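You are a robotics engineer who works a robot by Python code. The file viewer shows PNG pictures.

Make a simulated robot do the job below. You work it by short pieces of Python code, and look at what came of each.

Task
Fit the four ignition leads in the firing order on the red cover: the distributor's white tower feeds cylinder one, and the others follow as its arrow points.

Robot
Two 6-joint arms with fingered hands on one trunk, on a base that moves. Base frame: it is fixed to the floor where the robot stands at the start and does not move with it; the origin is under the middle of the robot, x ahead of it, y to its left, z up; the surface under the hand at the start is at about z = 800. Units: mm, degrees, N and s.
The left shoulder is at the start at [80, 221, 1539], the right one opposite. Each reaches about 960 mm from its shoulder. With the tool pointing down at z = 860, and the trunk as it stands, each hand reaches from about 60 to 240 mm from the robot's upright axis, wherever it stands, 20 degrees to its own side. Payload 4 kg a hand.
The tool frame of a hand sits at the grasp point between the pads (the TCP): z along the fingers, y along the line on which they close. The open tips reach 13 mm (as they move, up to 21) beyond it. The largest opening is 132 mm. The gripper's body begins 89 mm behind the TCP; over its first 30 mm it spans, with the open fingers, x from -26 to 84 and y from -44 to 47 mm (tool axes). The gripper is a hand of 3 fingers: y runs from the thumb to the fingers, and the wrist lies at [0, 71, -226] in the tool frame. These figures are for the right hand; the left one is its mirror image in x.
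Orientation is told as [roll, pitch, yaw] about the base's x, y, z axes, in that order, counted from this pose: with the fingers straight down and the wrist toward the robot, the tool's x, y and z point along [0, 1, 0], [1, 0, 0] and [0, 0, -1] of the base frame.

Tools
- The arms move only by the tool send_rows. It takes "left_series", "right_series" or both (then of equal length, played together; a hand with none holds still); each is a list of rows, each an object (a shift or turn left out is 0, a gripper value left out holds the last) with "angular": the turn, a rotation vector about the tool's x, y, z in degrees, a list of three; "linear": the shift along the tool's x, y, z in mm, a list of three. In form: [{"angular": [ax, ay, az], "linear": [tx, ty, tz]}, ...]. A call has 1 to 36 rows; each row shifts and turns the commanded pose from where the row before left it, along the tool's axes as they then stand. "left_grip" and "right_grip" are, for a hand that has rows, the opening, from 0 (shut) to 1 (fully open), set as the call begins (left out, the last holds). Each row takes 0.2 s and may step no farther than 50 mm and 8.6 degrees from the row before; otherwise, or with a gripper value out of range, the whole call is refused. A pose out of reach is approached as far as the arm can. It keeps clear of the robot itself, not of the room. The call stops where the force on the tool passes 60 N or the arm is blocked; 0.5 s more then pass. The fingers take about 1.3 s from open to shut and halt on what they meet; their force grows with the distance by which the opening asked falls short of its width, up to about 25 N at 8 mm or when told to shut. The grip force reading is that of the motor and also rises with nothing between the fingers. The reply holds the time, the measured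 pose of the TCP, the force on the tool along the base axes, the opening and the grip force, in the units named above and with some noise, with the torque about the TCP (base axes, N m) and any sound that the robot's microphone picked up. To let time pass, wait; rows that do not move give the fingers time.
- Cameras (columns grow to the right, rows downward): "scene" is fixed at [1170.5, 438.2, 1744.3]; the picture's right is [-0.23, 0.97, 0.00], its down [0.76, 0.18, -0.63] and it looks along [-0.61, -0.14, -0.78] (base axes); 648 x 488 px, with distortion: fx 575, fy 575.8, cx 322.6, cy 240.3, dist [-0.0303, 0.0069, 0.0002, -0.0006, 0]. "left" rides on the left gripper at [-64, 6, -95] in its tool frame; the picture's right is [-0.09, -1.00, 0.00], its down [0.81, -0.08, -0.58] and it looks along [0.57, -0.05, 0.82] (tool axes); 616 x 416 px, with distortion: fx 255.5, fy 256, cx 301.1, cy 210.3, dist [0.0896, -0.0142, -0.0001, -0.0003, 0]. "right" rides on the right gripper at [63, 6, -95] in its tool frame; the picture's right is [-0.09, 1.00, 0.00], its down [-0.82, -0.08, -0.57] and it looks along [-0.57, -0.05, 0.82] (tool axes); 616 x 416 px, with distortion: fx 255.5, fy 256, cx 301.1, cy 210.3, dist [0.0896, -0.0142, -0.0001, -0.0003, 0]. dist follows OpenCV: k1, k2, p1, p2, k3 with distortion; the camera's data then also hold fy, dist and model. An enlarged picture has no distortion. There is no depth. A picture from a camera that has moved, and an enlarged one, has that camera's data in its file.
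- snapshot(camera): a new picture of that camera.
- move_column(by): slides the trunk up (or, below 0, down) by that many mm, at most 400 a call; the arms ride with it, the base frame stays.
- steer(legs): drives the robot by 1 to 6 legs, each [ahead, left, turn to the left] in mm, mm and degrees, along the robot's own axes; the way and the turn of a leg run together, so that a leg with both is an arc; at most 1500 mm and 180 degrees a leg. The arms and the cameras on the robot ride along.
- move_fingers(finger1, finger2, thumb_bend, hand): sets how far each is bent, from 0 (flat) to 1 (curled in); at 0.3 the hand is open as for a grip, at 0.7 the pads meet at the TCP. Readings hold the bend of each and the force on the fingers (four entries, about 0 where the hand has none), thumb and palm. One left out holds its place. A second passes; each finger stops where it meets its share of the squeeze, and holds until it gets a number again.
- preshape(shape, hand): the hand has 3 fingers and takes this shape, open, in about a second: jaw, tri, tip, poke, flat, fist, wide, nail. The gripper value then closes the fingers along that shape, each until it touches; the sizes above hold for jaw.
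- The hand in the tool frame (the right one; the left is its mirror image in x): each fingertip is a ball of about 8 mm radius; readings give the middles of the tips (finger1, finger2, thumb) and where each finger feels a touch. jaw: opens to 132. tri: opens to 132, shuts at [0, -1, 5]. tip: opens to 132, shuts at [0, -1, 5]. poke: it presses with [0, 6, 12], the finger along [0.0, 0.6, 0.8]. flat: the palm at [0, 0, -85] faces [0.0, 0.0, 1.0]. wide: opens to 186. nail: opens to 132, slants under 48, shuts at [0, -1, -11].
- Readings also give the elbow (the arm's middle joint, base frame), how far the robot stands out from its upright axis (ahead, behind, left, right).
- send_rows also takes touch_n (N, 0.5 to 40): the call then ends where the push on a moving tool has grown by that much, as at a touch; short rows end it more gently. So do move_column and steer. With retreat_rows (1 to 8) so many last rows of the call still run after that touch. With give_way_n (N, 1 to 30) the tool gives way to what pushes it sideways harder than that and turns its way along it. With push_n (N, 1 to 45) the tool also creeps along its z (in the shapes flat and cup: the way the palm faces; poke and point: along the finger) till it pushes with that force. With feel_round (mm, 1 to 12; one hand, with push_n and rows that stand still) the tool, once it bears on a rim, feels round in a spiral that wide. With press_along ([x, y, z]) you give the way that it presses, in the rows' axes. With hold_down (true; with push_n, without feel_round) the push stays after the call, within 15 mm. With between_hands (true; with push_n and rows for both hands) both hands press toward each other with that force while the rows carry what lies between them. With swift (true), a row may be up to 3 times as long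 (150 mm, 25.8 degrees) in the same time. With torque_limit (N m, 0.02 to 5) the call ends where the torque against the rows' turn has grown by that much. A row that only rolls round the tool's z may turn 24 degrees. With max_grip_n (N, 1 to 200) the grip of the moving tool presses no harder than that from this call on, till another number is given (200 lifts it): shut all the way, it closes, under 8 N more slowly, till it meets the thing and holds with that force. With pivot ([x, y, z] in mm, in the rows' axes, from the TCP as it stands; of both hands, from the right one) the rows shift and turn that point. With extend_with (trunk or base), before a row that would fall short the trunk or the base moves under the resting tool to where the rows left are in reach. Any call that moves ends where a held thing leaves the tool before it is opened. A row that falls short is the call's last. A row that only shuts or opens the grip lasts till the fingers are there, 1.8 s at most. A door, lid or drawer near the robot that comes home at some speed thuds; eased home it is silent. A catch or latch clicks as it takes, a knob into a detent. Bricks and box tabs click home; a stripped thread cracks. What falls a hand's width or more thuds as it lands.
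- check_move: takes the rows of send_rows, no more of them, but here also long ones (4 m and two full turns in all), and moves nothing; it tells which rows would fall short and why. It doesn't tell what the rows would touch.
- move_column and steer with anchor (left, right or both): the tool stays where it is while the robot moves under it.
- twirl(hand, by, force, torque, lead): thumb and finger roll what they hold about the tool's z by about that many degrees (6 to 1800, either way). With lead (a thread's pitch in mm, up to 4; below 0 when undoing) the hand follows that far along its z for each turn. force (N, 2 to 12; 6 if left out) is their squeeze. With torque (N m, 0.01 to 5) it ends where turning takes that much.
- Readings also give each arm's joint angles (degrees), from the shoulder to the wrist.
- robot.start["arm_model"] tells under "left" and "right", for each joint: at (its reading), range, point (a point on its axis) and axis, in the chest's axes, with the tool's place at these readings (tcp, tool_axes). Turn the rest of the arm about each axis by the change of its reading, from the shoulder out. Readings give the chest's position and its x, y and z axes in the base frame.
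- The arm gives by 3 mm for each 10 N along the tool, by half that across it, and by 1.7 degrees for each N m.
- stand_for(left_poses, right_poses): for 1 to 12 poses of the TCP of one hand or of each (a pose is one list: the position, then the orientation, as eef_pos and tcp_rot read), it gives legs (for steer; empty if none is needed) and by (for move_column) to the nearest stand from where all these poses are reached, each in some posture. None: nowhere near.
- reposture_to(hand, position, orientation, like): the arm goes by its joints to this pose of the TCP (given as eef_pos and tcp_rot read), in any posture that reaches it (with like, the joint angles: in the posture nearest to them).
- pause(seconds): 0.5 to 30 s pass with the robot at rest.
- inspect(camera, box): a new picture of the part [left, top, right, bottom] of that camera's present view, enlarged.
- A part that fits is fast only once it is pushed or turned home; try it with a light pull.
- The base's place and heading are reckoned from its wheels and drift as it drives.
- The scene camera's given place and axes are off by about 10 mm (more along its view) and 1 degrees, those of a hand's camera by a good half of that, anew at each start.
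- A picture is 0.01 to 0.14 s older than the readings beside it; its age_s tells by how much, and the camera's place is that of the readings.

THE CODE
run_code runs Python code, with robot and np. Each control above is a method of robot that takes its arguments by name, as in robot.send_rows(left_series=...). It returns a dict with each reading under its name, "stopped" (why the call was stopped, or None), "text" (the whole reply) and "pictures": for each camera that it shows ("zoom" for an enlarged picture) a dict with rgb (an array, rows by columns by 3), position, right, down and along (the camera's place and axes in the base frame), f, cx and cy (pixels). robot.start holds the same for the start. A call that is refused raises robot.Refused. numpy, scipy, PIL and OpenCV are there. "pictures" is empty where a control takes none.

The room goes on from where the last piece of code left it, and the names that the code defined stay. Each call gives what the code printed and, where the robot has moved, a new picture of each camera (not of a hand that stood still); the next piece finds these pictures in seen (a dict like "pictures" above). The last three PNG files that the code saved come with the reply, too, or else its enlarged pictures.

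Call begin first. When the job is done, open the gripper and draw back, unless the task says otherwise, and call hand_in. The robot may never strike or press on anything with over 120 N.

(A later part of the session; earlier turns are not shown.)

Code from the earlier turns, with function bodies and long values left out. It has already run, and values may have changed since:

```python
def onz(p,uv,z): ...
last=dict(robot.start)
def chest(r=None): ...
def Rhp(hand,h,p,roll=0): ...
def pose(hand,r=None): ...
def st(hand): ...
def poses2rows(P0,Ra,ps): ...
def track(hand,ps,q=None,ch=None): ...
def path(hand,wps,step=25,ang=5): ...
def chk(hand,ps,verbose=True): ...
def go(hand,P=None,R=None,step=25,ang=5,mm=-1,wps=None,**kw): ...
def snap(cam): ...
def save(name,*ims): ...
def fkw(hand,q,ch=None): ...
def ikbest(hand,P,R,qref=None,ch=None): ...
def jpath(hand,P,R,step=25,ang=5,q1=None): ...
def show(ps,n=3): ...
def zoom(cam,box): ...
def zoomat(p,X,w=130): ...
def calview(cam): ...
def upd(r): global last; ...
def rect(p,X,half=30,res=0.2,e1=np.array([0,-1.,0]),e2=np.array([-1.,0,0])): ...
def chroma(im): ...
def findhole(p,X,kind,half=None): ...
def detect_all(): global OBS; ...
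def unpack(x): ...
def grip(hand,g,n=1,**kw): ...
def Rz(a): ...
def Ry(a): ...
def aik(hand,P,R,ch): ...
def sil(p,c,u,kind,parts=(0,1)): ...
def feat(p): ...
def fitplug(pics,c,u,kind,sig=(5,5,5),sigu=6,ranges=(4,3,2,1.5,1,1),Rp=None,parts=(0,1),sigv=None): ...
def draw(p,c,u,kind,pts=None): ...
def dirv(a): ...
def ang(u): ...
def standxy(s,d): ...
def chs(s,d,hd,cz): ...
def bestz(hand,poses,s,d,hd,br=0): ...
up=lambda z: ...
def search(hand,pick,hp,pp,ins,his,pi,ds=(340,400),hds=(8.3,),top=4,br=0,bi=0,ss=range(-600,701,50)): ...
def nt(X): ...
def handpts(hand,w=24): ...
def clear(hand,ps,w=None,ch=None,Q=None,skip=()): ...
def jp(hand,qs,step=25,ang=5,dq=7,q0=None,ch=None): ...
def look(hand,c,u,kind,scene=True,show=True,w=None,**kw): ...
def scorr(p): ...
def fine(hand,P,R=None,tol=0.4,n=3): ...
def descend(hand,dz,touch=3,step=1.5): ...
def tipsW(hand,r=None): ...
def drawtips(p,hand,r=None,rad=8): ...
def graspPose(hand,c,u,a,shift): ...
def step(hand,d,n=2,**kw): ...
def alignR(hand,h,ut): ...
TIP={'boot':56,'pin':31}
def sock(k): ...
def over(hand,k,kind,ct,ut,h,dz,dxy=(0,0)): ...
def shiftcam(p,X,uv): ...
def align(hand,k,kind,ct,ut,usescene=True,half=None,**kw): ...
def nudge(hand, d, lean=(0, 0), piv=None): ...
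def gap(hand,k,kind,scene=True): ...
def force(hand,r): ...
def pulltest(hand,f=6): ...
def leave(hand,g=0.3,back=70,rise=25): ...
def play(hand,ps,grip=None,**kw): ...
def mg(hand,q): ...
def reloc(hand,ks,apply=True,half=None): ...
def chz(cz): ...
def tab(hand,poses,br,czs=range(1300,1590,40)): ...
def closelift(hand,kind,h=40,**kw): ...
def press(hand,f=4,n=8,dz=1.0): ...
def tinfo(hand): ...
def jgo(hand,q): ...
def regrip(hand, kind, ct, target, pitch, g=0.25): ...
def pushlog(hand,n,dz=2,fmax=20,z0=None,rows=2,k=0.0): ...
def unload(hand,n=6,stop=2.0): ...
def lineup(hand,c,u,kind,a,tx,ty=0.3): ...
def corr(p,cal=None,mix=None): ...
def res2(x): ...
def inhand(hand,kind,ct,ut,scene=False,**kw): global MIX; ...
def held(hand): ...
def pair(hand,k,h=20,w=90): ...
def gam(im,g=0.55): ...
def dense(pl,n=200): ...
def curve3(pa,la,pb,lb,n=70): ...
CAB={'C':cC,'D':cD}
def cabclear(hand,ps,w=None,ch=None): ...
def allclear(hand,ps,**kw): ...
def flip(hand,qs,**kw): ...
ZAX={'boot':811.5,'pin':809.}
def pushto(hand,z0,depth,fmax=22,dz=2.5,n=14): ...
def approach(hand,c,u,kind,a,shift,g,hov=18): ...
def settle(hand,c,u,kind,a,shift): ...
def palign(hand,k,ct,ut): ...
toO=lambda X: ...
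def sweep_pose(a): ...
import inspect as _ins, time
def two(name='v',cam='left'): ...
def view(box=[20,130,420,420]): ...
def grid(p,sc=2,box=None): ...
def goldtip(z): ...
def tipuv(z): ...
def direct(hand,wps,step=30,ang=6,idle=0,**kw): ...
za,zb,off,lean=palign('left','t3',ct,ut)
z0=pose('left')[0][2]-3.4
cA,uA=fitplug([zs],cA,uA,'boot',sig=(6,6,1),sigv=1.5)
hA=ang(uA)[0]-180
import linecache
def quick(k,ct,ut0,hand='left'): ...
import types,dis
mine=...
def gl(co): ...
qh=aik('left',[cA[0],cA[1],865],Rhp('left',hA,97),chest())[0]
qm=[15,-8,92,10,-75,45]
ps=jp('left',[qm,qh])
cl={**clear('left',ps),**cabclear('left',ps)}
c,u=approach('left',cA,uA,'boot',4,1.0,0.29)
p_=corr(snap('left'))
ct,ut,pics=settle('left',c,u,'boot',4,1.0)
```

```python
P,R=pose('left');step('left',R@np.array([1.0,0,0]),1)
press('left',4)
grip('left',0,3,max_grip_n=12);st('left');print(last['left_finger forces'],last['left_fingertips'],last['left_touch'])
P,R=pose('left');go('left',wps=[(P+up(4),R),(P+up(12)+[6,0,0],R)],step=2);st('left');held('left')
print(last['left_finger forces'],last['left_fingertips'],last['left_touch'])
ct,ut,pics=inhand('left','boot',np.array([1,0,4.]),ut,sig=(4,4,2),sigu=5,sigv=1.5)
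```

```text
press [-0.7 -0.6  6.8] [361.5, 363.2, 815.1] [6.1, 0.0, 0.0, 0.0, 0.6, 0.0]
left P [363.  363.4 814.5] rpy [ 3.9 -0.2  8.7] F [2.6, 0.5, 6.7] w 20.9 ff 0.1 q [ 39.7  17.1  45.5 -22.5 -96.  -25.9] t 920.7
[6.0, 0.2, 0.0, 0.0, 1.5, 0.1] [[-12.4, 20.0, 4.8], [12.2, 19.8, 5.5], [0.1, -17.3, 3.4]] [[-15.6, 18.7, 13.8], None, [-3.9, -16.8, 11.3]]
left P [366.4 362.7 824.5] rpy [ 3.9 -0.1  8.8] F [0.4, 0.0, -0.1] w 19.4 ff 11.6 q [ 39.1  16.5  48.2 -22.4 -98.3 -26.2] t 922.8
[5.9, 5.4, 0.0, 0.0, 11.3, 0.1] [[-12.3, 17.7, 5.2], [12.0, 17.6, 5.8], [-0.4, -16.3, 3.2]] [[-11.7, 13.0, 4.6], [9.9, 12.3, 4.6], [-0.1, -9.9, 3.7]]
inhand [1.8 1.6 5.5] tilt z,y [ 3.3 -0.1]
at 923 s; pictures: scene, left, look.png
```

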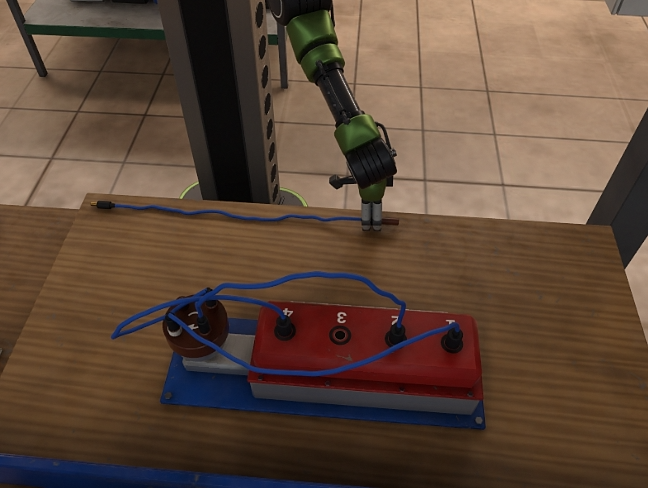

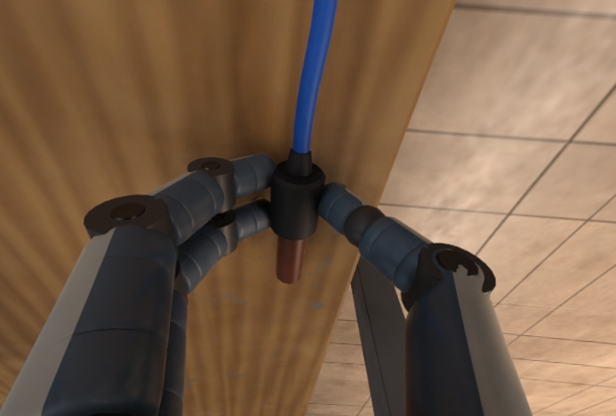

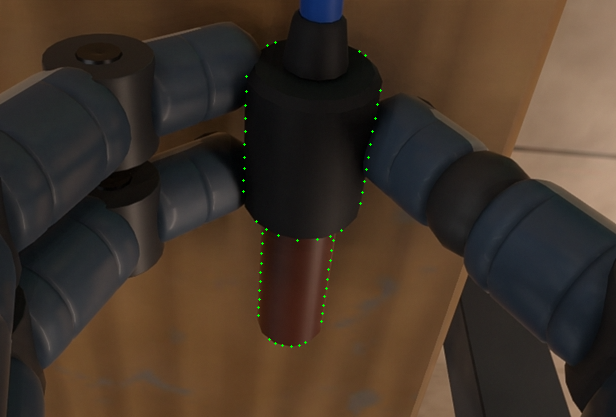

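```python
W=[([430,390,845],Rhp('left',-62,85)),([500,400,880],Rhp('left',-30,62)),([560,385,960],Rhp('left',-5,30))]
ps=path('left',W,20,4);print(chk('left',ps));allclear('left',ps)
tab('left',[([430,390,845],-62,85),([500,400,880],-30,62),([560,385,960],-5,30),([500,400,880],-15,55),([560,385,980],10,25),([600,365,1040],10,3)],0,[1420,1500,1580])
```

```text
unreachable
-99
{'table': (20, 0, 0), 'cover': (87, 26, 0)}
1420 [43, 23, 69, -8, -132, -21](-17) [51, 29, 63, 34, -127, 10](-11) [55, 15, 82, 69, -106, 21](8) [55, 21, 71, 46, -119, 20](-4) [53, 6, 94, 71, -91, 27](24) [49, 5, 92, 87, -81, 9](28)
1500 [43, 27, 50, -7, -117, -18](-1) [51, 33, 42, 29, -113, 0](2) [55, 17, 66, 66, -101, 8](14) [55, 24, 53, 42, -108, 9](6) [53, 7, 80, 71, -86, 14](28) [49, 6, 76, 89, -80, -5](30)
1580 - - [55, 24, 41, 64, -93, -9](20) - [53, 11, 61, 73, -82, 0](33) [49, 12, 55, 92, -80, -21](34)
at 923 s; pictures: none, as the robot has not moved
```

```python
W=[([410,358,850],Rhp('left',-72,90)),([470,340,895],Rhp('left',-40,68)),([540,350,970],Rhp('left',-3,30)),([590,360,1050],Rhp('left',10,4))]
ps=path('left',W,18,4);m=chk('left',ps);allclear('left',ps)
if m>=3:
    r=go('left',wps=W[:3],step=18,ang=4);st('left');held('left');print(last['left_finger forces'],last['left_touch'])
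```

```text
margin min 6 end 35 maxdq 4 qend [ 50.   9.  62.  90. -80. -16.]
{'table': (25, 0, 0)}
left P [541.2 351.2 968.4] rpy [-60.    0.   86.9] F [-0.1, -0.6, -0.8] w 17.8 ff 11.6 q [ 54.5  11.9  61.1  64.8 -94.4  -0.3] t 928.8
[5.1, 5.8, 0.0, 0.0, 10.8, 0.1] [[-11.5, 11.0, 4.7], [11.8, 12.2, 5.2], [-0.5, -10.1, 4.1]]
at 929 s; pictures: scene, left
```

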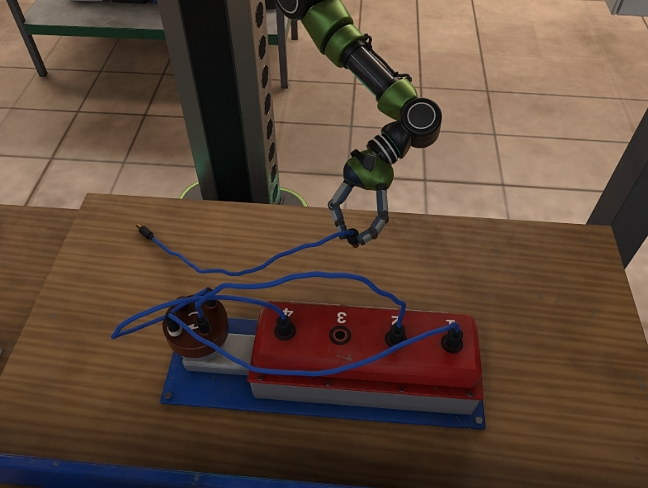

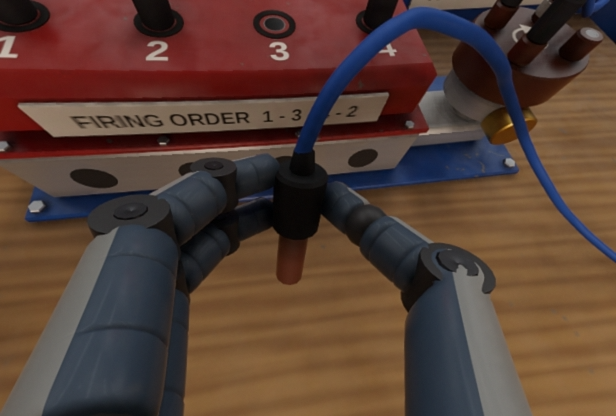

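```python
go('left',[590,360,1015],Rhp('left',10,4),step=15,ang=4);held('left')
r=upd(robot.move_column(by=1400-chest()[0][2],anchor='left'));print(r['stopped'],chest()[0]);st('left');held('left')
ct,ut,pics=inhand('left','boot',ct,ut,sig=(3,3,3),sigu=5)
reloc('left',['c3'])
```

```text
None [  29.4 -143.7 1400.9]
left P [ 591.   359.7 1016.4] rpy [-86.   -0.2 100.1] F [-0.3, 0.1, -0.4] w 17.5 ff 12.2 q [ 50.2   2.7  94.5  85.8 -81.5  10.1] t 934.8
inhand [1.9 0.5 6.6] tilt z,y [3.7 1.3]
c3 [-18.9  16.3   0. ] 0.23
at 935 s; pictures: scene, right, left, look.png, reloc.png
```

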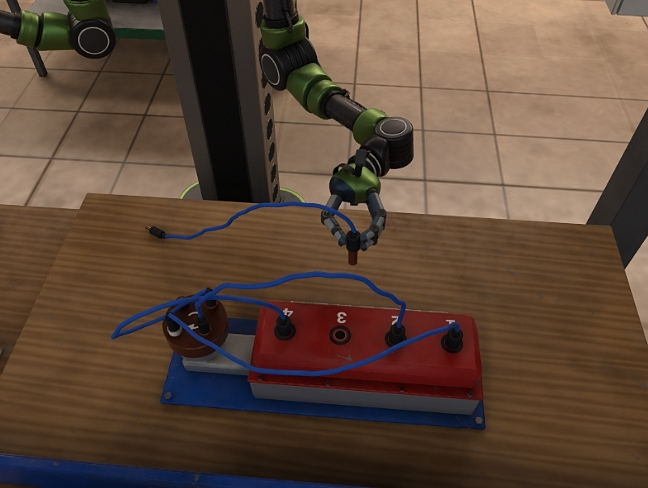

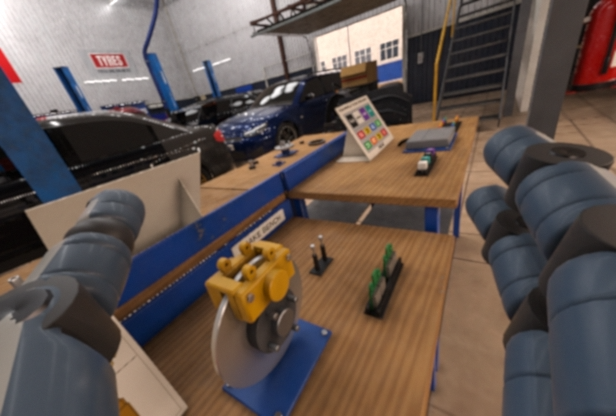

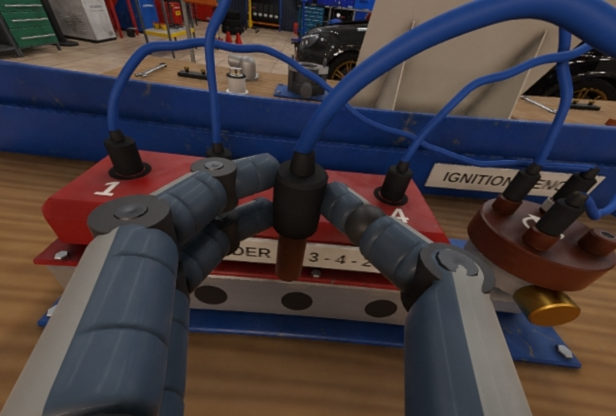

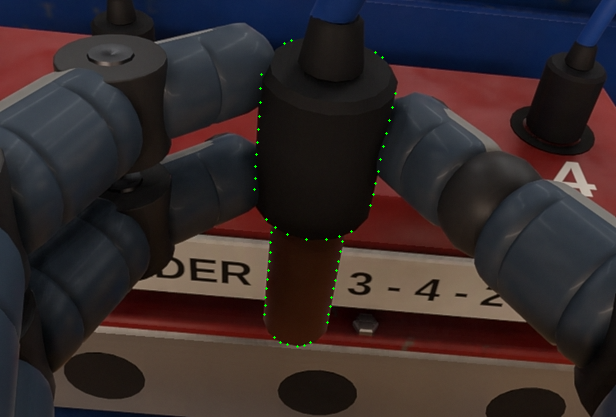

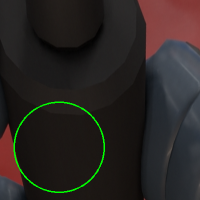

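```python
P,R=over('left','c3','boot',ct,ut,10,22);print(P)
r=go('left',wps=[(P-dirv(10)*40+up(2),R),(P,R)],step=14,ang=3);step('left',[0,0,0],2);st('left');held('left')
off,u2=align('left','c3','boot',ct,ut)
print(last['left_finger forces'],last['left_touch'])
```

```text
[ 720.4  365.  1016.6]
left P [ 719.3  363.6 1016.8] rpy [-86.2   1.6 100. ] F [0.0, 0.3, -1.3] w 17.5 ff 12.4 q [ 38.9  17.8  74.3  87.3 -70.    6.6] t 938.2
hole seen at [0.5 1.5 0. ] score 0.73 cam shift [-0.3 -1.5 -0.3]
 hand only: tip [ 0.4 -3.7 22. ] lean [ 0.8 -0.2]
 both: tip [-0.3 -3.8 23.8] lean [ 3.1 -0.1]
[5.2, 5.6, 0.0, 0.0, 11.1, 0.1] [[-11.8, 11.1, 5.0], [12.1, 11.3, 5.1], [-0.5, -11.2, 3.7]]
at 938 s; pictures: scene, left, align.png
```

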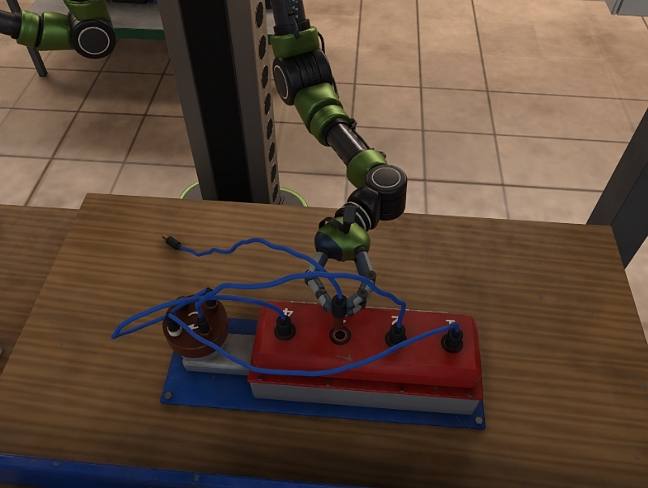

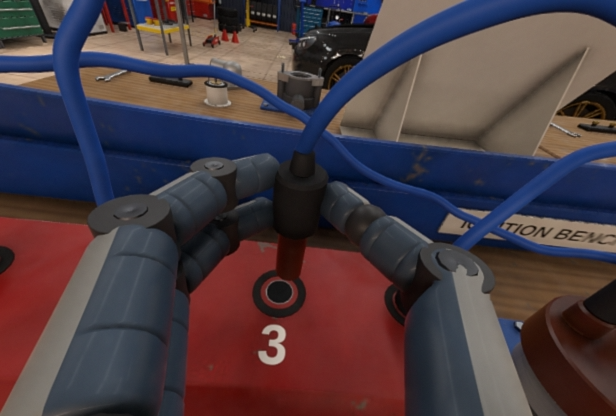

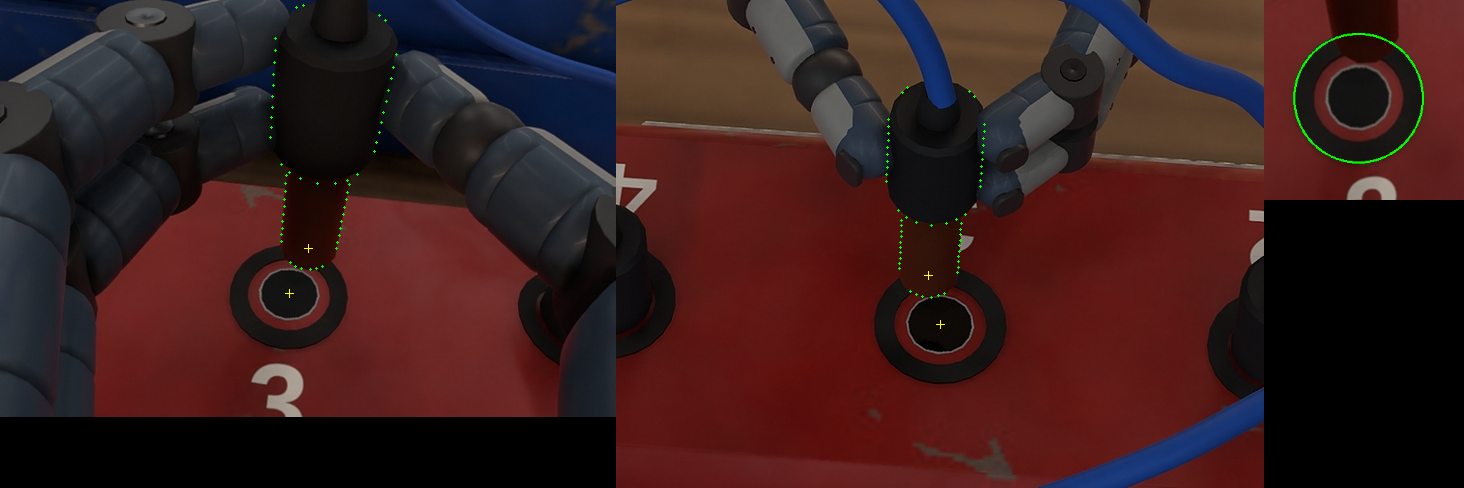

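```python
P0,R0=pose('left');piv=ct+ut*TIP['boot'];T0=P0+R0@piv
nudge('left',[0.1,3.8,-17.5],(2,0),piv);step('left',[0,0,0],2)
P,R=pose('left');e=(P+R@piv)-(T0+np.array([0.1,3.8,-17.5]));print('err',e)
if np.linalg.norm(e[:2])>0.7: step('left',[-e[0],-e[1],0],2);P,R=pose('left');e=(P+R@piv)-(T0+np.array([0.1,3.8,-17.5]));print('err',e)
z0=P[2]-(5.8+e[2])
r=descend('left',28,touch=7);st('left');print('depth',z0-pose('left')[0][2],force('left',r),last['left_finger forces'])
za,zb=pair('left','c3',20);save('q',gam(za['rgb']),gam(zb['rgb']))
```

```text
err [54.3 26.5 70.5]
Traceback (most recent call last):
  File "code163", line 5, in <module>
    if np.linalg.norm(e[:2])>0.7: step('left',[-e[0],-e[1],0],2);P,R=pose('left');e=(P+R@piv)-(T0+np.array([0.1,3.8,-17.5]));print('err',e)
                                  ~~~~^^^^^^^^^^^^^^^^^^^^^^^^^^
  File "code31", line 9, in step
    P,R=pose(hand);return upd(robot.send_rows(**{hand+'_series':[{'linear':(R.T@np.array(d,float)).tolist()}]+[{}]*n},**kw))
                              ~~~~~~~~~~~~~~~^^^^^^^^^^^^^^^^^^^^^^^^^^^^^^^^^^^^^^^^^^^^^^^^^^^^^^^^^^^^^^^^^^^^^^^^^^^^^^
Refused: row 1 steps farther than a row can; nothing moved
at 941 s; pictures: scene, left
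```

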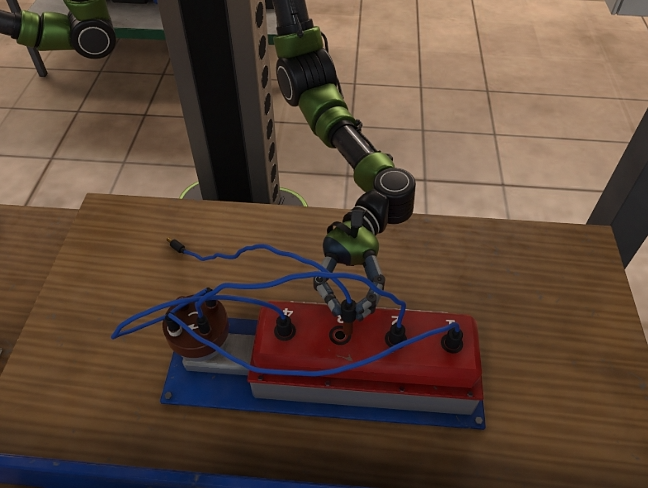

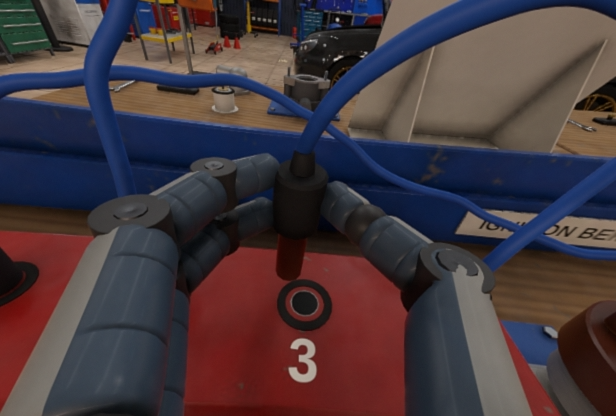

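```python
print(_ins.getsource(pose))
mine=set('P0 R0 T0 piv e W off u2 za zb qm qh cl a b s cA uA hA zs'.split())
for n_,f_ in list(globals().items()):
    if isinstance(f_,types.FunctionType) and gl(f_.__code__)&mine: print(n_,gl(f_.__code__)&mine)
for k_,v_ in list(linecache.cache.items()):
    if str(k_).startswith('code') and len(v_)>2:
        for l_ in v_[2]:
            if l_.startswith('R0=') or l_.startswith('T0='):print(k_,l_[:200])
R0=np.array([[0,1,0],[1,0,0],[0,0,-1.]])
st('left');print(pose('left')[1].round(2))
PROT=set()
for n_,f_ in list(globals().items()):
    if isinstance(f_,types.FunctionType): PROT|={x for x in gl(f_.__code__) if x in globals() and not isinstance(globals()[x],(types.FunctionType,types.ModuleType))}
print(sorted(PROT))
```

```text
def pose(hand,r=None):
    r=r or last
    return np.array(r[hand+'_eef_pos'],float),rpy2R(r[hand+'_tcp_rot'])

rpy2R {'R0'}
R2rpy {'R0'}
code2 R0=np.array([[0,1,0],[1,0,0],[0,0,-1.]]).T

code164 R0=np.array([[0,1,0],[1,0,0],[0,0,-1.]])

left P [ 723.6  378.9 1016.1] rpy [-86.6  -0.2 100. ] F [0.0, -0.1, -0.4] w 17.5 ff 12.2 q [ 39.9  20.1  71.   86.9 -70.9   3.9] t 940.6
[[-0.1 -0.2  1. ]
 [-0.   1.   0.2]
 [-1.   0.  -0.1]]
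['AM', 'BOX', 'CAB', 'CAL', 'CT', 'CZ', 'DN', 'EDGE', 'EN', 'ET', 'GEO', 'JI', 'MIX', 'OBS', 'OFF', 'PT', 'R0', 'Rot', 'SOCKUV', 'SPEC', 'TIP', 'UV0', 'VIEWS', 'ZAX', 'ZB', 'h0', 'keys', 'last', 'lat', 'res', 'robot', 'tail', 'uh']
at 941 s; pictures: none, as the robot has not moved
```

```python
P,R=over('left','c3','boot',ct,ut,10,16,(0.4,1.6));print(P)
r=go('left',P,R,step=6,ang=2);step('left',[0,0,0],2);st('left');held('left')
off,u2=align('left','c3','boot',ct,ut)
print(last['left_finger forces'],last['left_touch'])
```

```text
[ 720.8  366.6 1010.6]
left P [ 721.   366.3 1008.8] rpy [-86.7   0.7  99.8] F [0.4, -0.4, -0.1] w 17.3 ff 11.8 q [ 39.1  18.6  71.9  87.8 -70.2   3.9] t 942.2
hole seen at [-0.7  1.5  0. ] score 0.66 cam shift [ 0.5 -1.5  0.2]
 hand only: tip [ 1.6 -0.7 14.7] lean [-0.3 -0. ]
 both: tip [ 0.5 -0.9 16.7] lean [2.2 0. ]
[4.6, 6.7, 0.1, 0.0, 11.3, 0.0] [[-11.9, 10.6, 5.1], [11.8, 11.1, 5.2], [-0.2, -11.2, 3.7]]
at 942 s; pictures: scene, left, align.png
```

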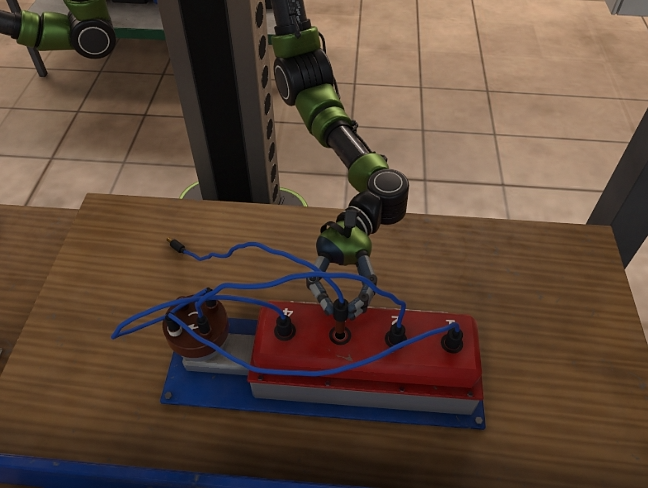

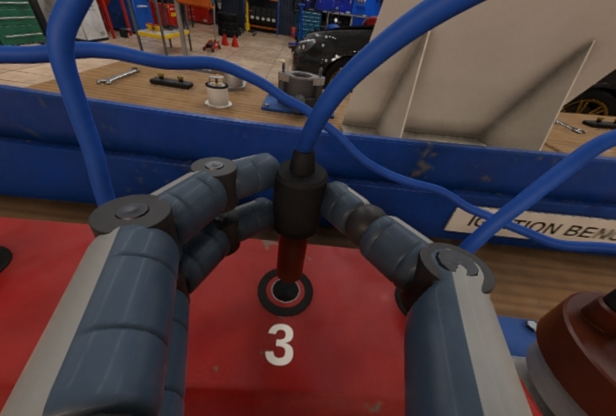

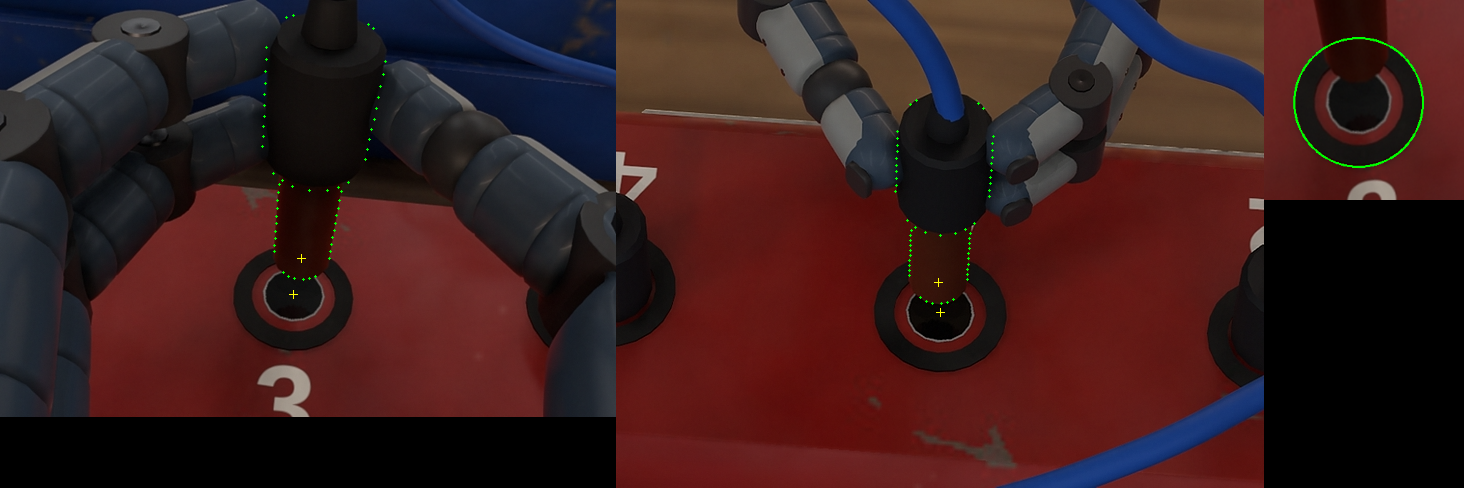

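```python
Pa,Ra_=pose('left');piv=ct+ut*TIP['boot'];z0=Pa[2]-16.2
nudge('left',[-0.6,0.8,-10],(1.5,0),piv);step('left',[0,0,0],2);st('left')
r=descend('left',28,touch=7);st('left');print('depth',z0-pose('left')[0][2],force('left',r),last['left_finger forces'])
za,zb=pair('left','c3',20);save('q',gam(za['rgb']),gam(zb['rgb']))
```

```text
left P [ 721.8  366.1 1000.6] rpy [-85.1   0.9  99.9] F [-0.5, 0.1, -0.8] w 17.3 ff 11.6 q [ 39.1  18.8  71.1  86.7 -70.2   4.6] t 943.9
left P [722.4 366.9 971.9] rpy [-85.2   0.8  99.9] F [0.5, 0.7, 3.3] w 17.2 ff 11.9 q [ 39.1  19.7  64.9  88.7 -70.   -1.1] t 948.4
depth 20.699999999999932 [0.5 0.7 3.3] [4.9, 6.5, 0.0, 0.0, 11.2, 0.0]
hole score 0.28 [-0.1  0.9  0. ]
at 948 s; pictures: scene, left, q.png
```

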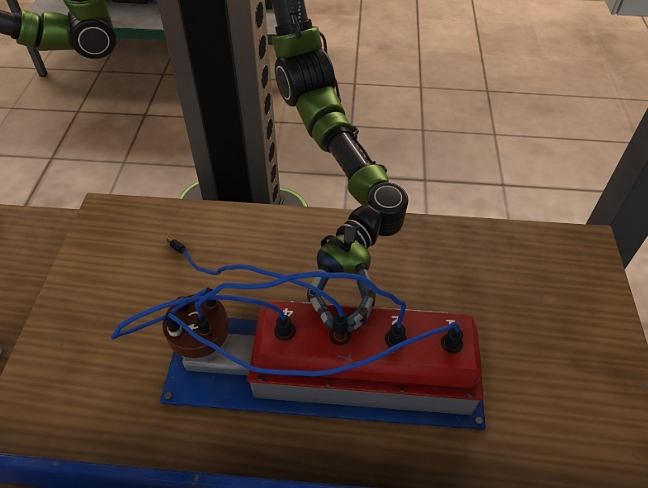

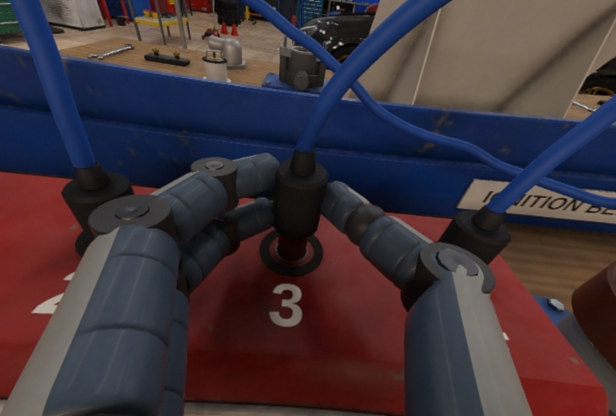

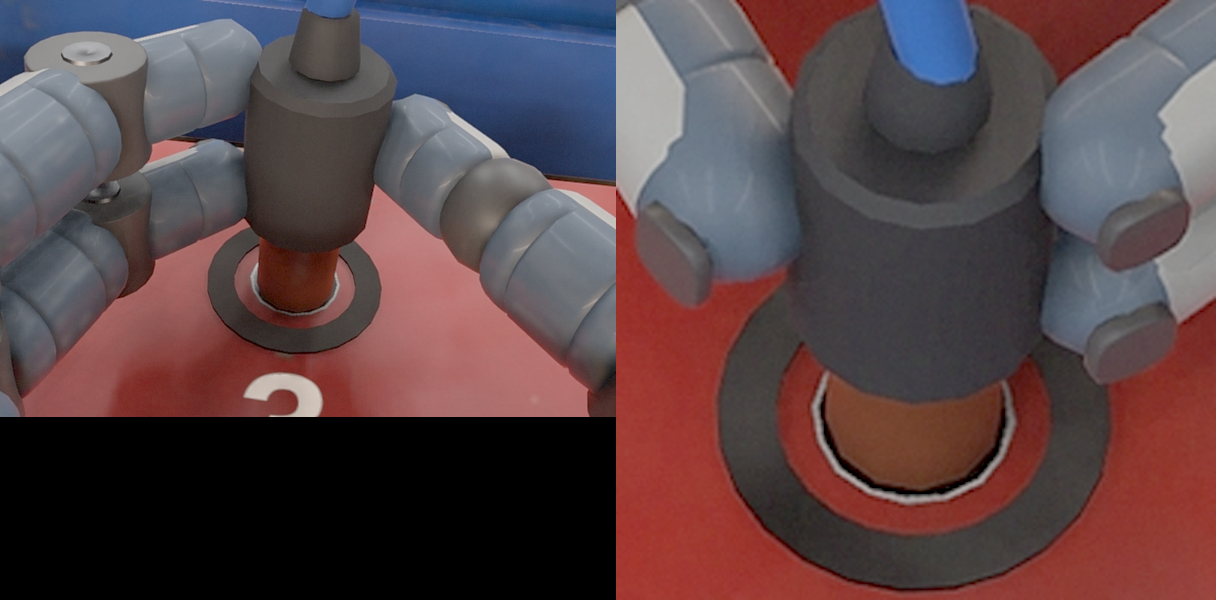

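```python
grip('left',0,2,max_grip_n=20)
pushto('left',z0,30)
unload('left');grip('left',0.25,2);step('left',[0,0,7],2);st('left')
grip('left',0,4,max_grip_n=22);st('left');print(last['left_finger forces'],last['left_fingertips'],last['left_touch'])
za,zb=pair('left','c3',20);save('q',gam(za['rgb']),gam(zb['rgb']))
```

```text
22.7 [722.6 367.3] [0.3 0.3 4.3] [ 9.4 10.  19.4] 18.1
22.7 [721.8 367.1] [0.7 0.1 6.3] [ 9.4 10.  19.3] 18.1
22.7 [722.9 367.2] [0.7 0.3 9.1] [ 9.5 10.  19.3] 18.1
24.4 [722.8 366.6] [-0.3  0.2 12. ] [ 9.4 10.1 19.4] 18.1
25.3 [721.9 366.6] [ 0.1  0.1 14.4] [ 9.4 10.1 19.4] 18.1
29.7 [721.4 367.6] [ 0.5  0.5 12.7] [ 9.4 10.  19.3] 18.1
30.9 [722.5 367. ] [ 0.7  0.7 12.3] [ 9.4 10.1 19.3] 18.1
unloaded [0.4 0.1 1.8] [722.7, 368.7, 961.7]
left P [721.8 367.2 967.9] rpy [-84.8   0.8  99.9] F [-0.4, -0.1, 0.7] w 32.8 ff 0.0 q [ 39.   19.9  64.3  88.6 -69.9  -1.2] t 960.8
left P [723.7 366.1 968.4] rpy [-85.    0.6  99.9] F [2.2, 0.2, 1.0] w 18.1 ff 21.6 q [ 38.9  19.9  64.3  88.6 -69.7  -1.3] t 962.1
[9.4, 9.9, 0.0, 0.1, 20.1, 0.1] [[-12.1, 15.9, 4.8], [11.2, 17.8, 4.3], [0.4, -15.4, 3.1]] [[-7.6, 12.4, 4.8], [12.4, 12.6, 5.4], [-0.1, -9.9, 2.9]]
hole score 0.48 [-0.5  1.3  0. ]
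at 962 s; pictures: scene, left, q.png
```

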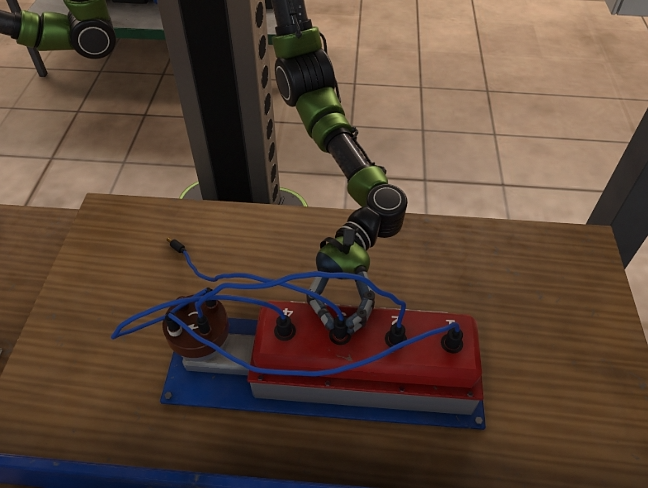

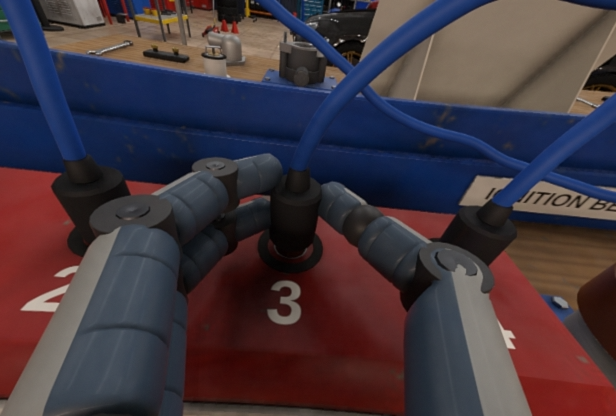

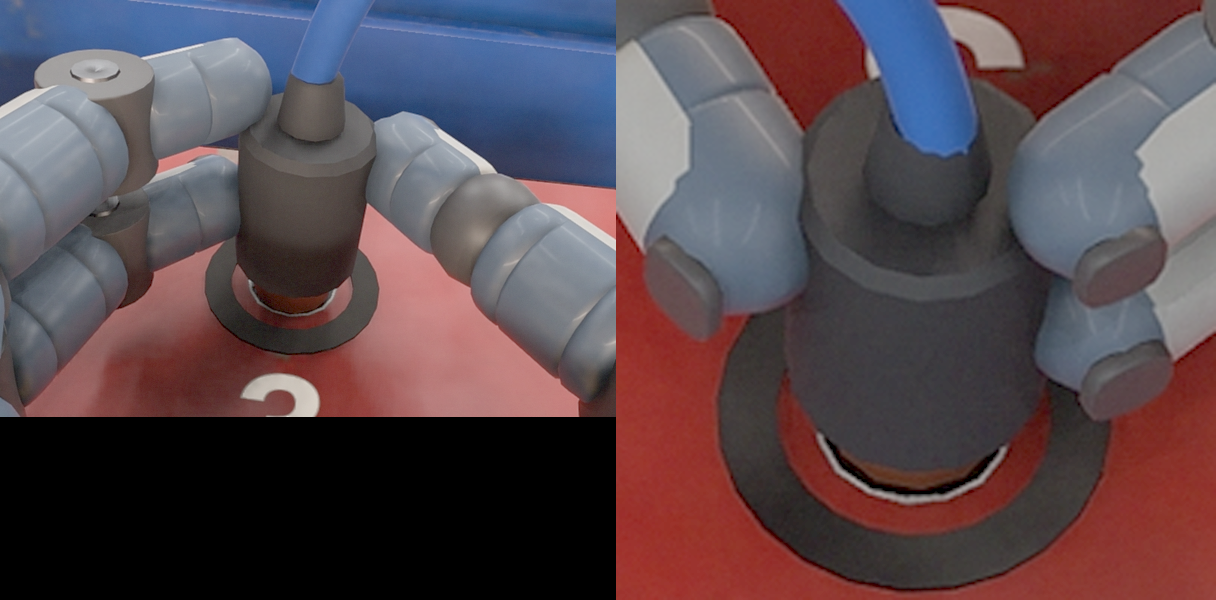

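```python
z1=pose('left')[0][2]
r=pushlog('left',14,2.5,22,z1)
g_=gap('left','c3','boot')
```

```text
0.3 [723.5 366.4] [ 2.1 -0.5  4.6] [10.2  9.6 20.9] 18.1
0.5 [723.5 366.3] [2.4 0.1 8.3] [11.5  9.9 20.8] 18.1
1.5 [722.2 368.1] [ 2.  -0.2 12.7] [12.4  9.7 21.5] 18.1
4.0 [723.8 367.1] [ 1.3  0.1 13.1] [12.4 10.  21.2] 18.1
6.2 [723.6 366.4] [ 1.5  0.6 12.4] [12.5 10.2 21. ] 18.1
  >> heard: snap
9.1 [723.4 366.9] [ 1.6  0.3 12.8] [12.7 10.1 21. ] 18.6
8.9 [723.5 366.9] [ 1.6  0.2 15.5] [13.3 10.1 21.1] 18.6
9.2 [723.6 366.9] [ 1.3 -0.2 19.7] [14.  10.1 21.1] 18.7
10.6 [723.5 367.5] [ 1.2 -0.3 23.6] [14.4  9.9 21.6] 18.7
gap by scene 0.7
at 969 s; pictures: scene, left, gap.png
```

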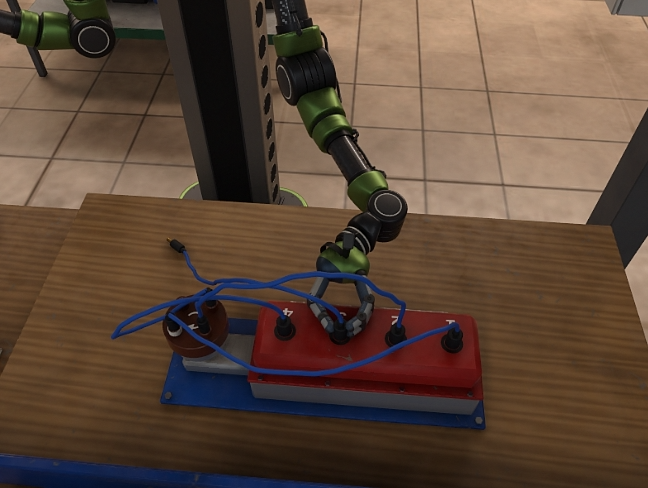

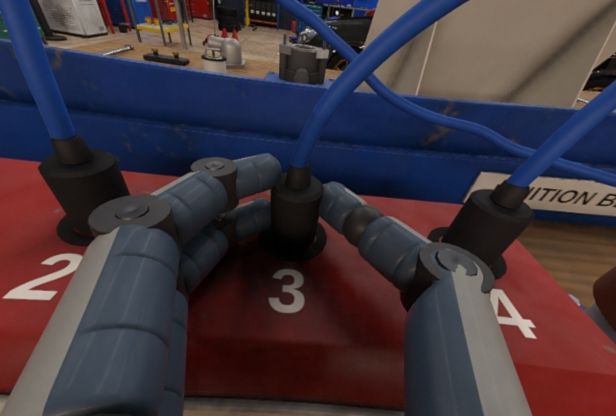

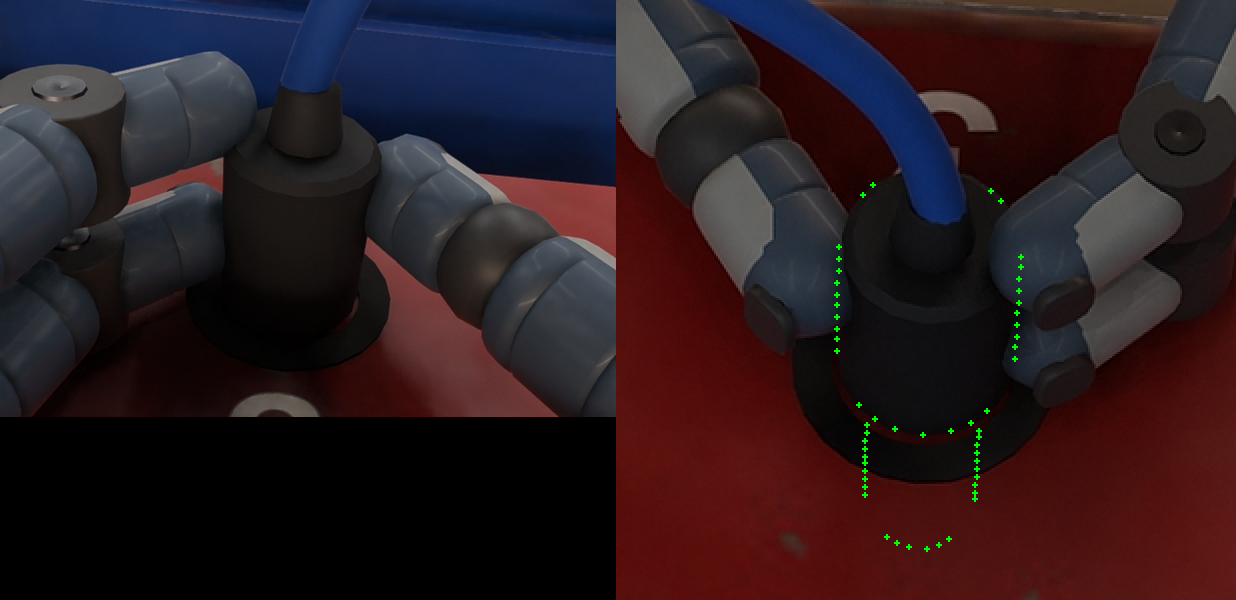

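```python
unload('left');leave('left',0.27,back=70,rise=12);st('left')
P,R=pose('left');go('left',[560,370,1000],Rhp('left',0,10),step=12,touch_n=4);st('left')
for k_ in ('c1','c2','c3','c4'): gap('left',k_,'boot') if k_!='c1' or True else None
sv=scorr(snap('scene'));pl=corr(snap('left'));save('g1',grid(sv))
```

```text
unloaded [ 0.9 -0.7  0.1] [724.3, 366.1, 960.0]
left P [655.  355.5 972.9] rpy [-84.8   0.6  99.9] F [0.1, -0.3, -0.1] w 36.6 ff 0.2 q [ 43.4   9.8  79.   86.8 -74.4   3.5] t 975.6
left P [559.9 369.2 999.2] rpy [-80.4   0.   90. ] F [-0.4, -0.1, -0.7] w 36.6 ff 0.1 q [ 56.5   7.5  89.4  83.6 -98.6  12.2] t 980.1
gap by scene -0.3
gap by scene 0.1
gap by scene 0.3
gap by scene 0.5
at 980 s; pictures: scene, left, gap.png, g1.png
```

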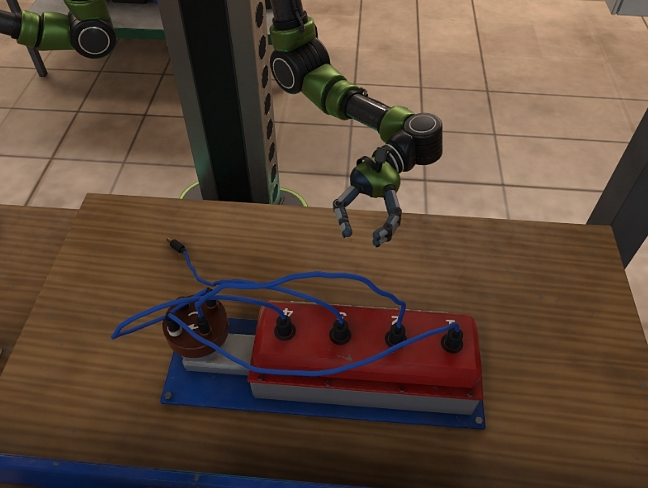

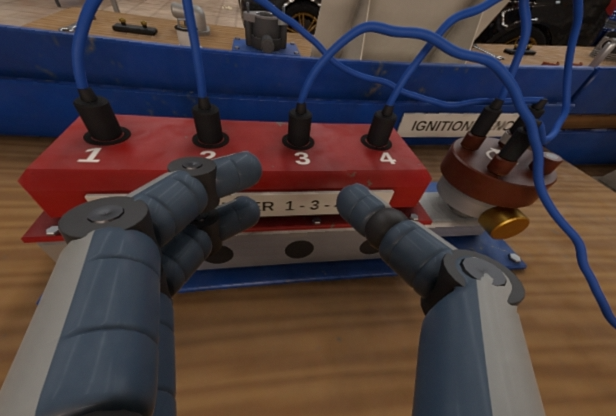

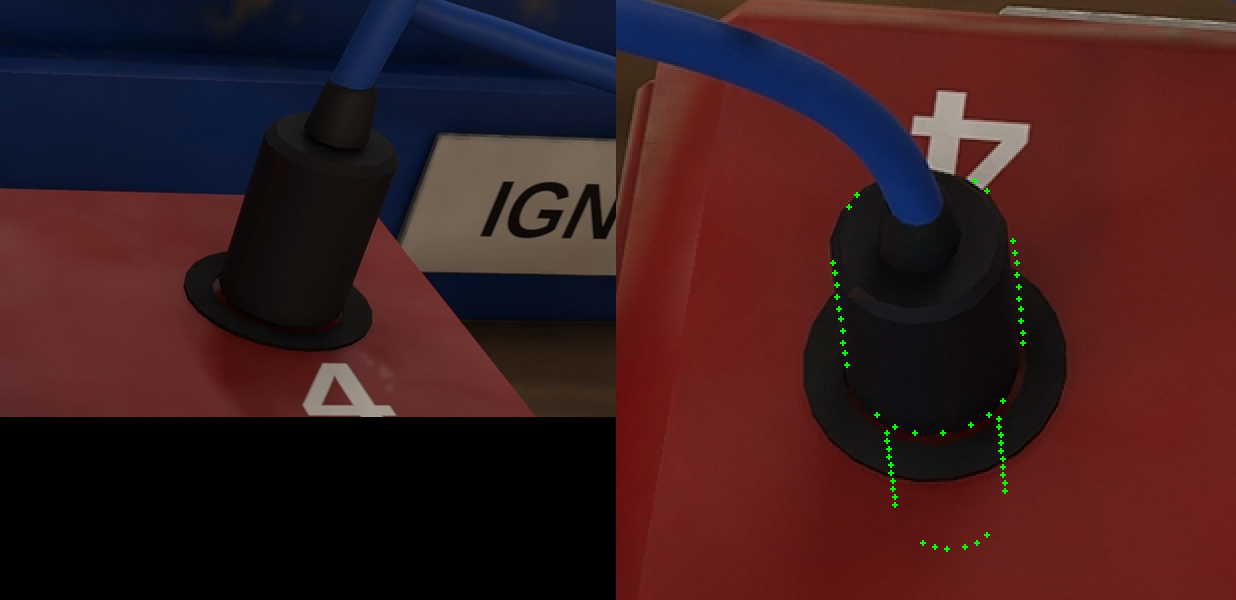

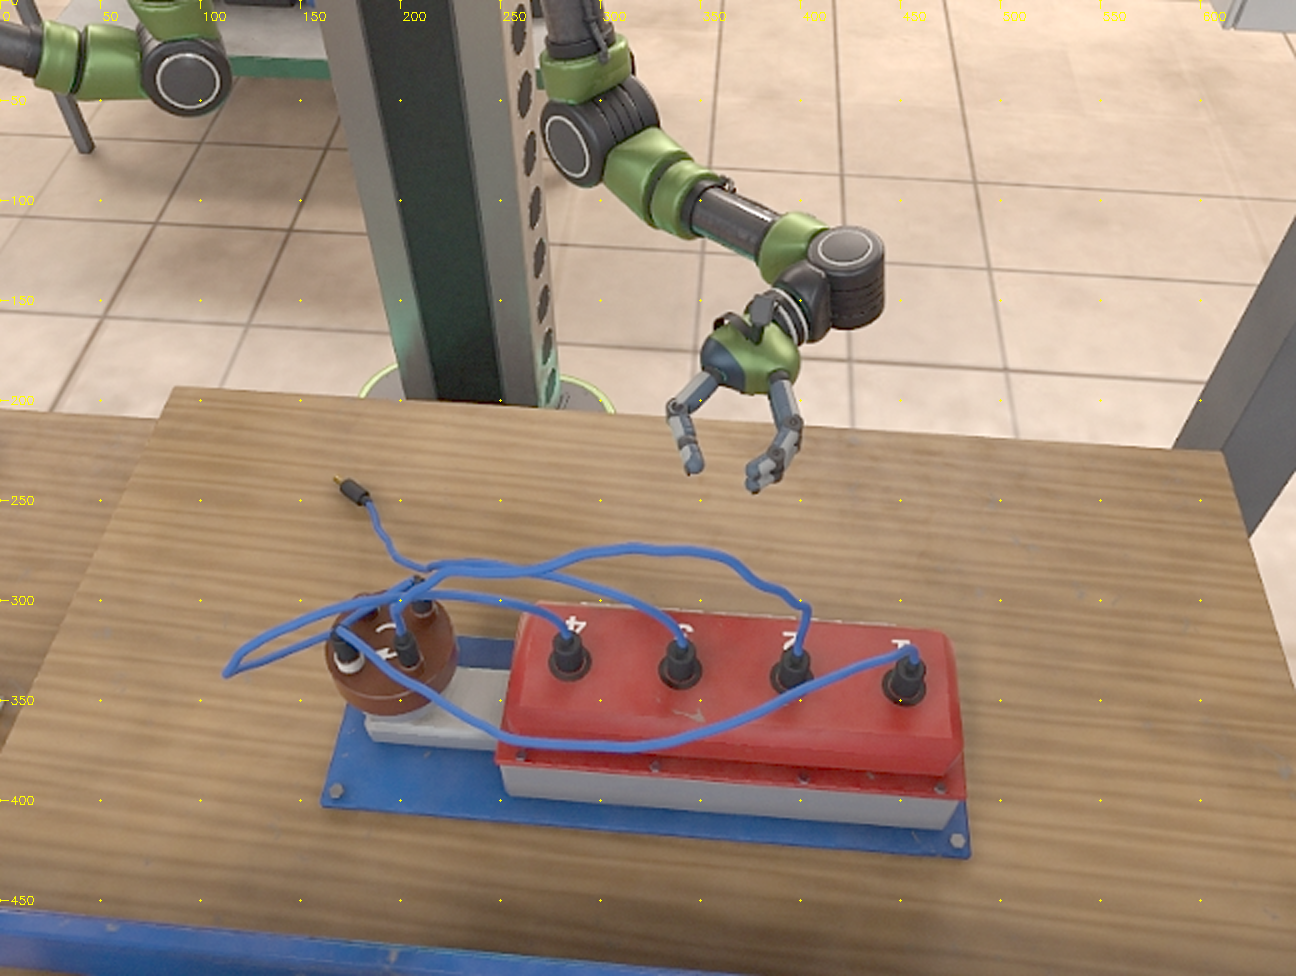

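```python
a=onz(sv,(167,239.5),806);b=onz(sv,(185,251),809);print(a,b)
uP=a-b;uP[2]=0;uP/=np.linalg.norm(uP);cP=b+uP*24;cP[2]=ZAX['pin']
zs=scorr(zoomat(sv,cP+uP*5,108));cP,uP=fitplug([zs],cP,uP,'pin',sig=(6,6,1),sigv=1.5);print(cP,ang(uP));save('look',draw(zs,cP,uP,'pin'))
hP=(ang(uP)[0]+180+180)%360-180;print(hP)
tab('left',[([cP[0],cP[1],815],hP,91),([cP[0],cP[1],880],hP,91)]+[([724,92,975],h_,0) for h_ in (15,22,30)],0,[1320,1360,1400,1440,1480])
la=[(343,320),(335,307),(318,298),(295,292),(270,286),(245,282),(225,283),(213,285),(200,281),(193,268),(185,252)]
lb=[(303,101),(315,72),(340,42),(375,27),(420,34),(470,53),(503,72),(525,115),(538,170),(545,200),(575,235),(592,280),(615,322)]
CA=curve3(sv,la,pl,lb);print(CA[::4]);CAB['A']=CA
```

```text
[516.8 -54.4 806. ] [538.8  -3.8 809. ]
[530.  -25.4 809. ] (np.float64(-116.14544306151898), np.float64(0.5110158558140537))
63.85455693848104
1320 [-11, 1, 111, 11, -73, 165](6) [-11, 4, 119, 11, -84, 167](4) [3, 1, 100, 71, -31, 22](25) [-1, 1, 100, 59, -21, 32](15) [-6, 2, 99, 25, -12, 66](6)
1360 [-11, -1, 106, 12, -67, 164](8) [-11, 2, 114, 11, -78, 166](5) [3, 1, 94, 82, -29, 9](24) [-1, 1, 94, 77, -18, 14](13) [-6, 2, 92, 50, -6, 40](1)
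1400 [-11, -1, 100, 12, -60, 162](9) [-11, 0, 110, 11, -71, 165](7) [3, 1, 86, 95, -29, -5](23) [-1, 1, 86, 98, -18, -8](12) [-6, 2, 85, 118, -6, -29](0)
1440 [-11, -1, 93, 13, -54, 160](11) [-11, -1, 104, 12, -64, 163](8) [3, 3, 78, 107, -30, -19](25) [-1, 3, 78, 118, -20, -29](14) [-6, 4, 77, 153, -11, -64](5)
1480 [-11, 0, 86, 15, -47, 158](13) [-11, -1, 98, 13, -58, 162](10) [3, 5, 68, 118, -33, -32](28) [-1, 5, 68, 133, -24, -45](19) [-6, 6, 67, 164, -18, -75](0)
[[ 723.8  368.1  979.4]
 [ 725.6  344.9 1022.1]
 [ 728.9  299.3 1038.5]
 [ 723.2  250.8 1032.2]
 [ 716.5  204.5 1017.3]
 [ 706.6  165.8  985.3]
 [ 690.2  137.5  947.8]
 [ 667.9  108.8  913.6]
 [ 640.9   78.5  885. ]
 [ 610.6   54.9  852.2]]
at 980 s; pictures: look.png
```

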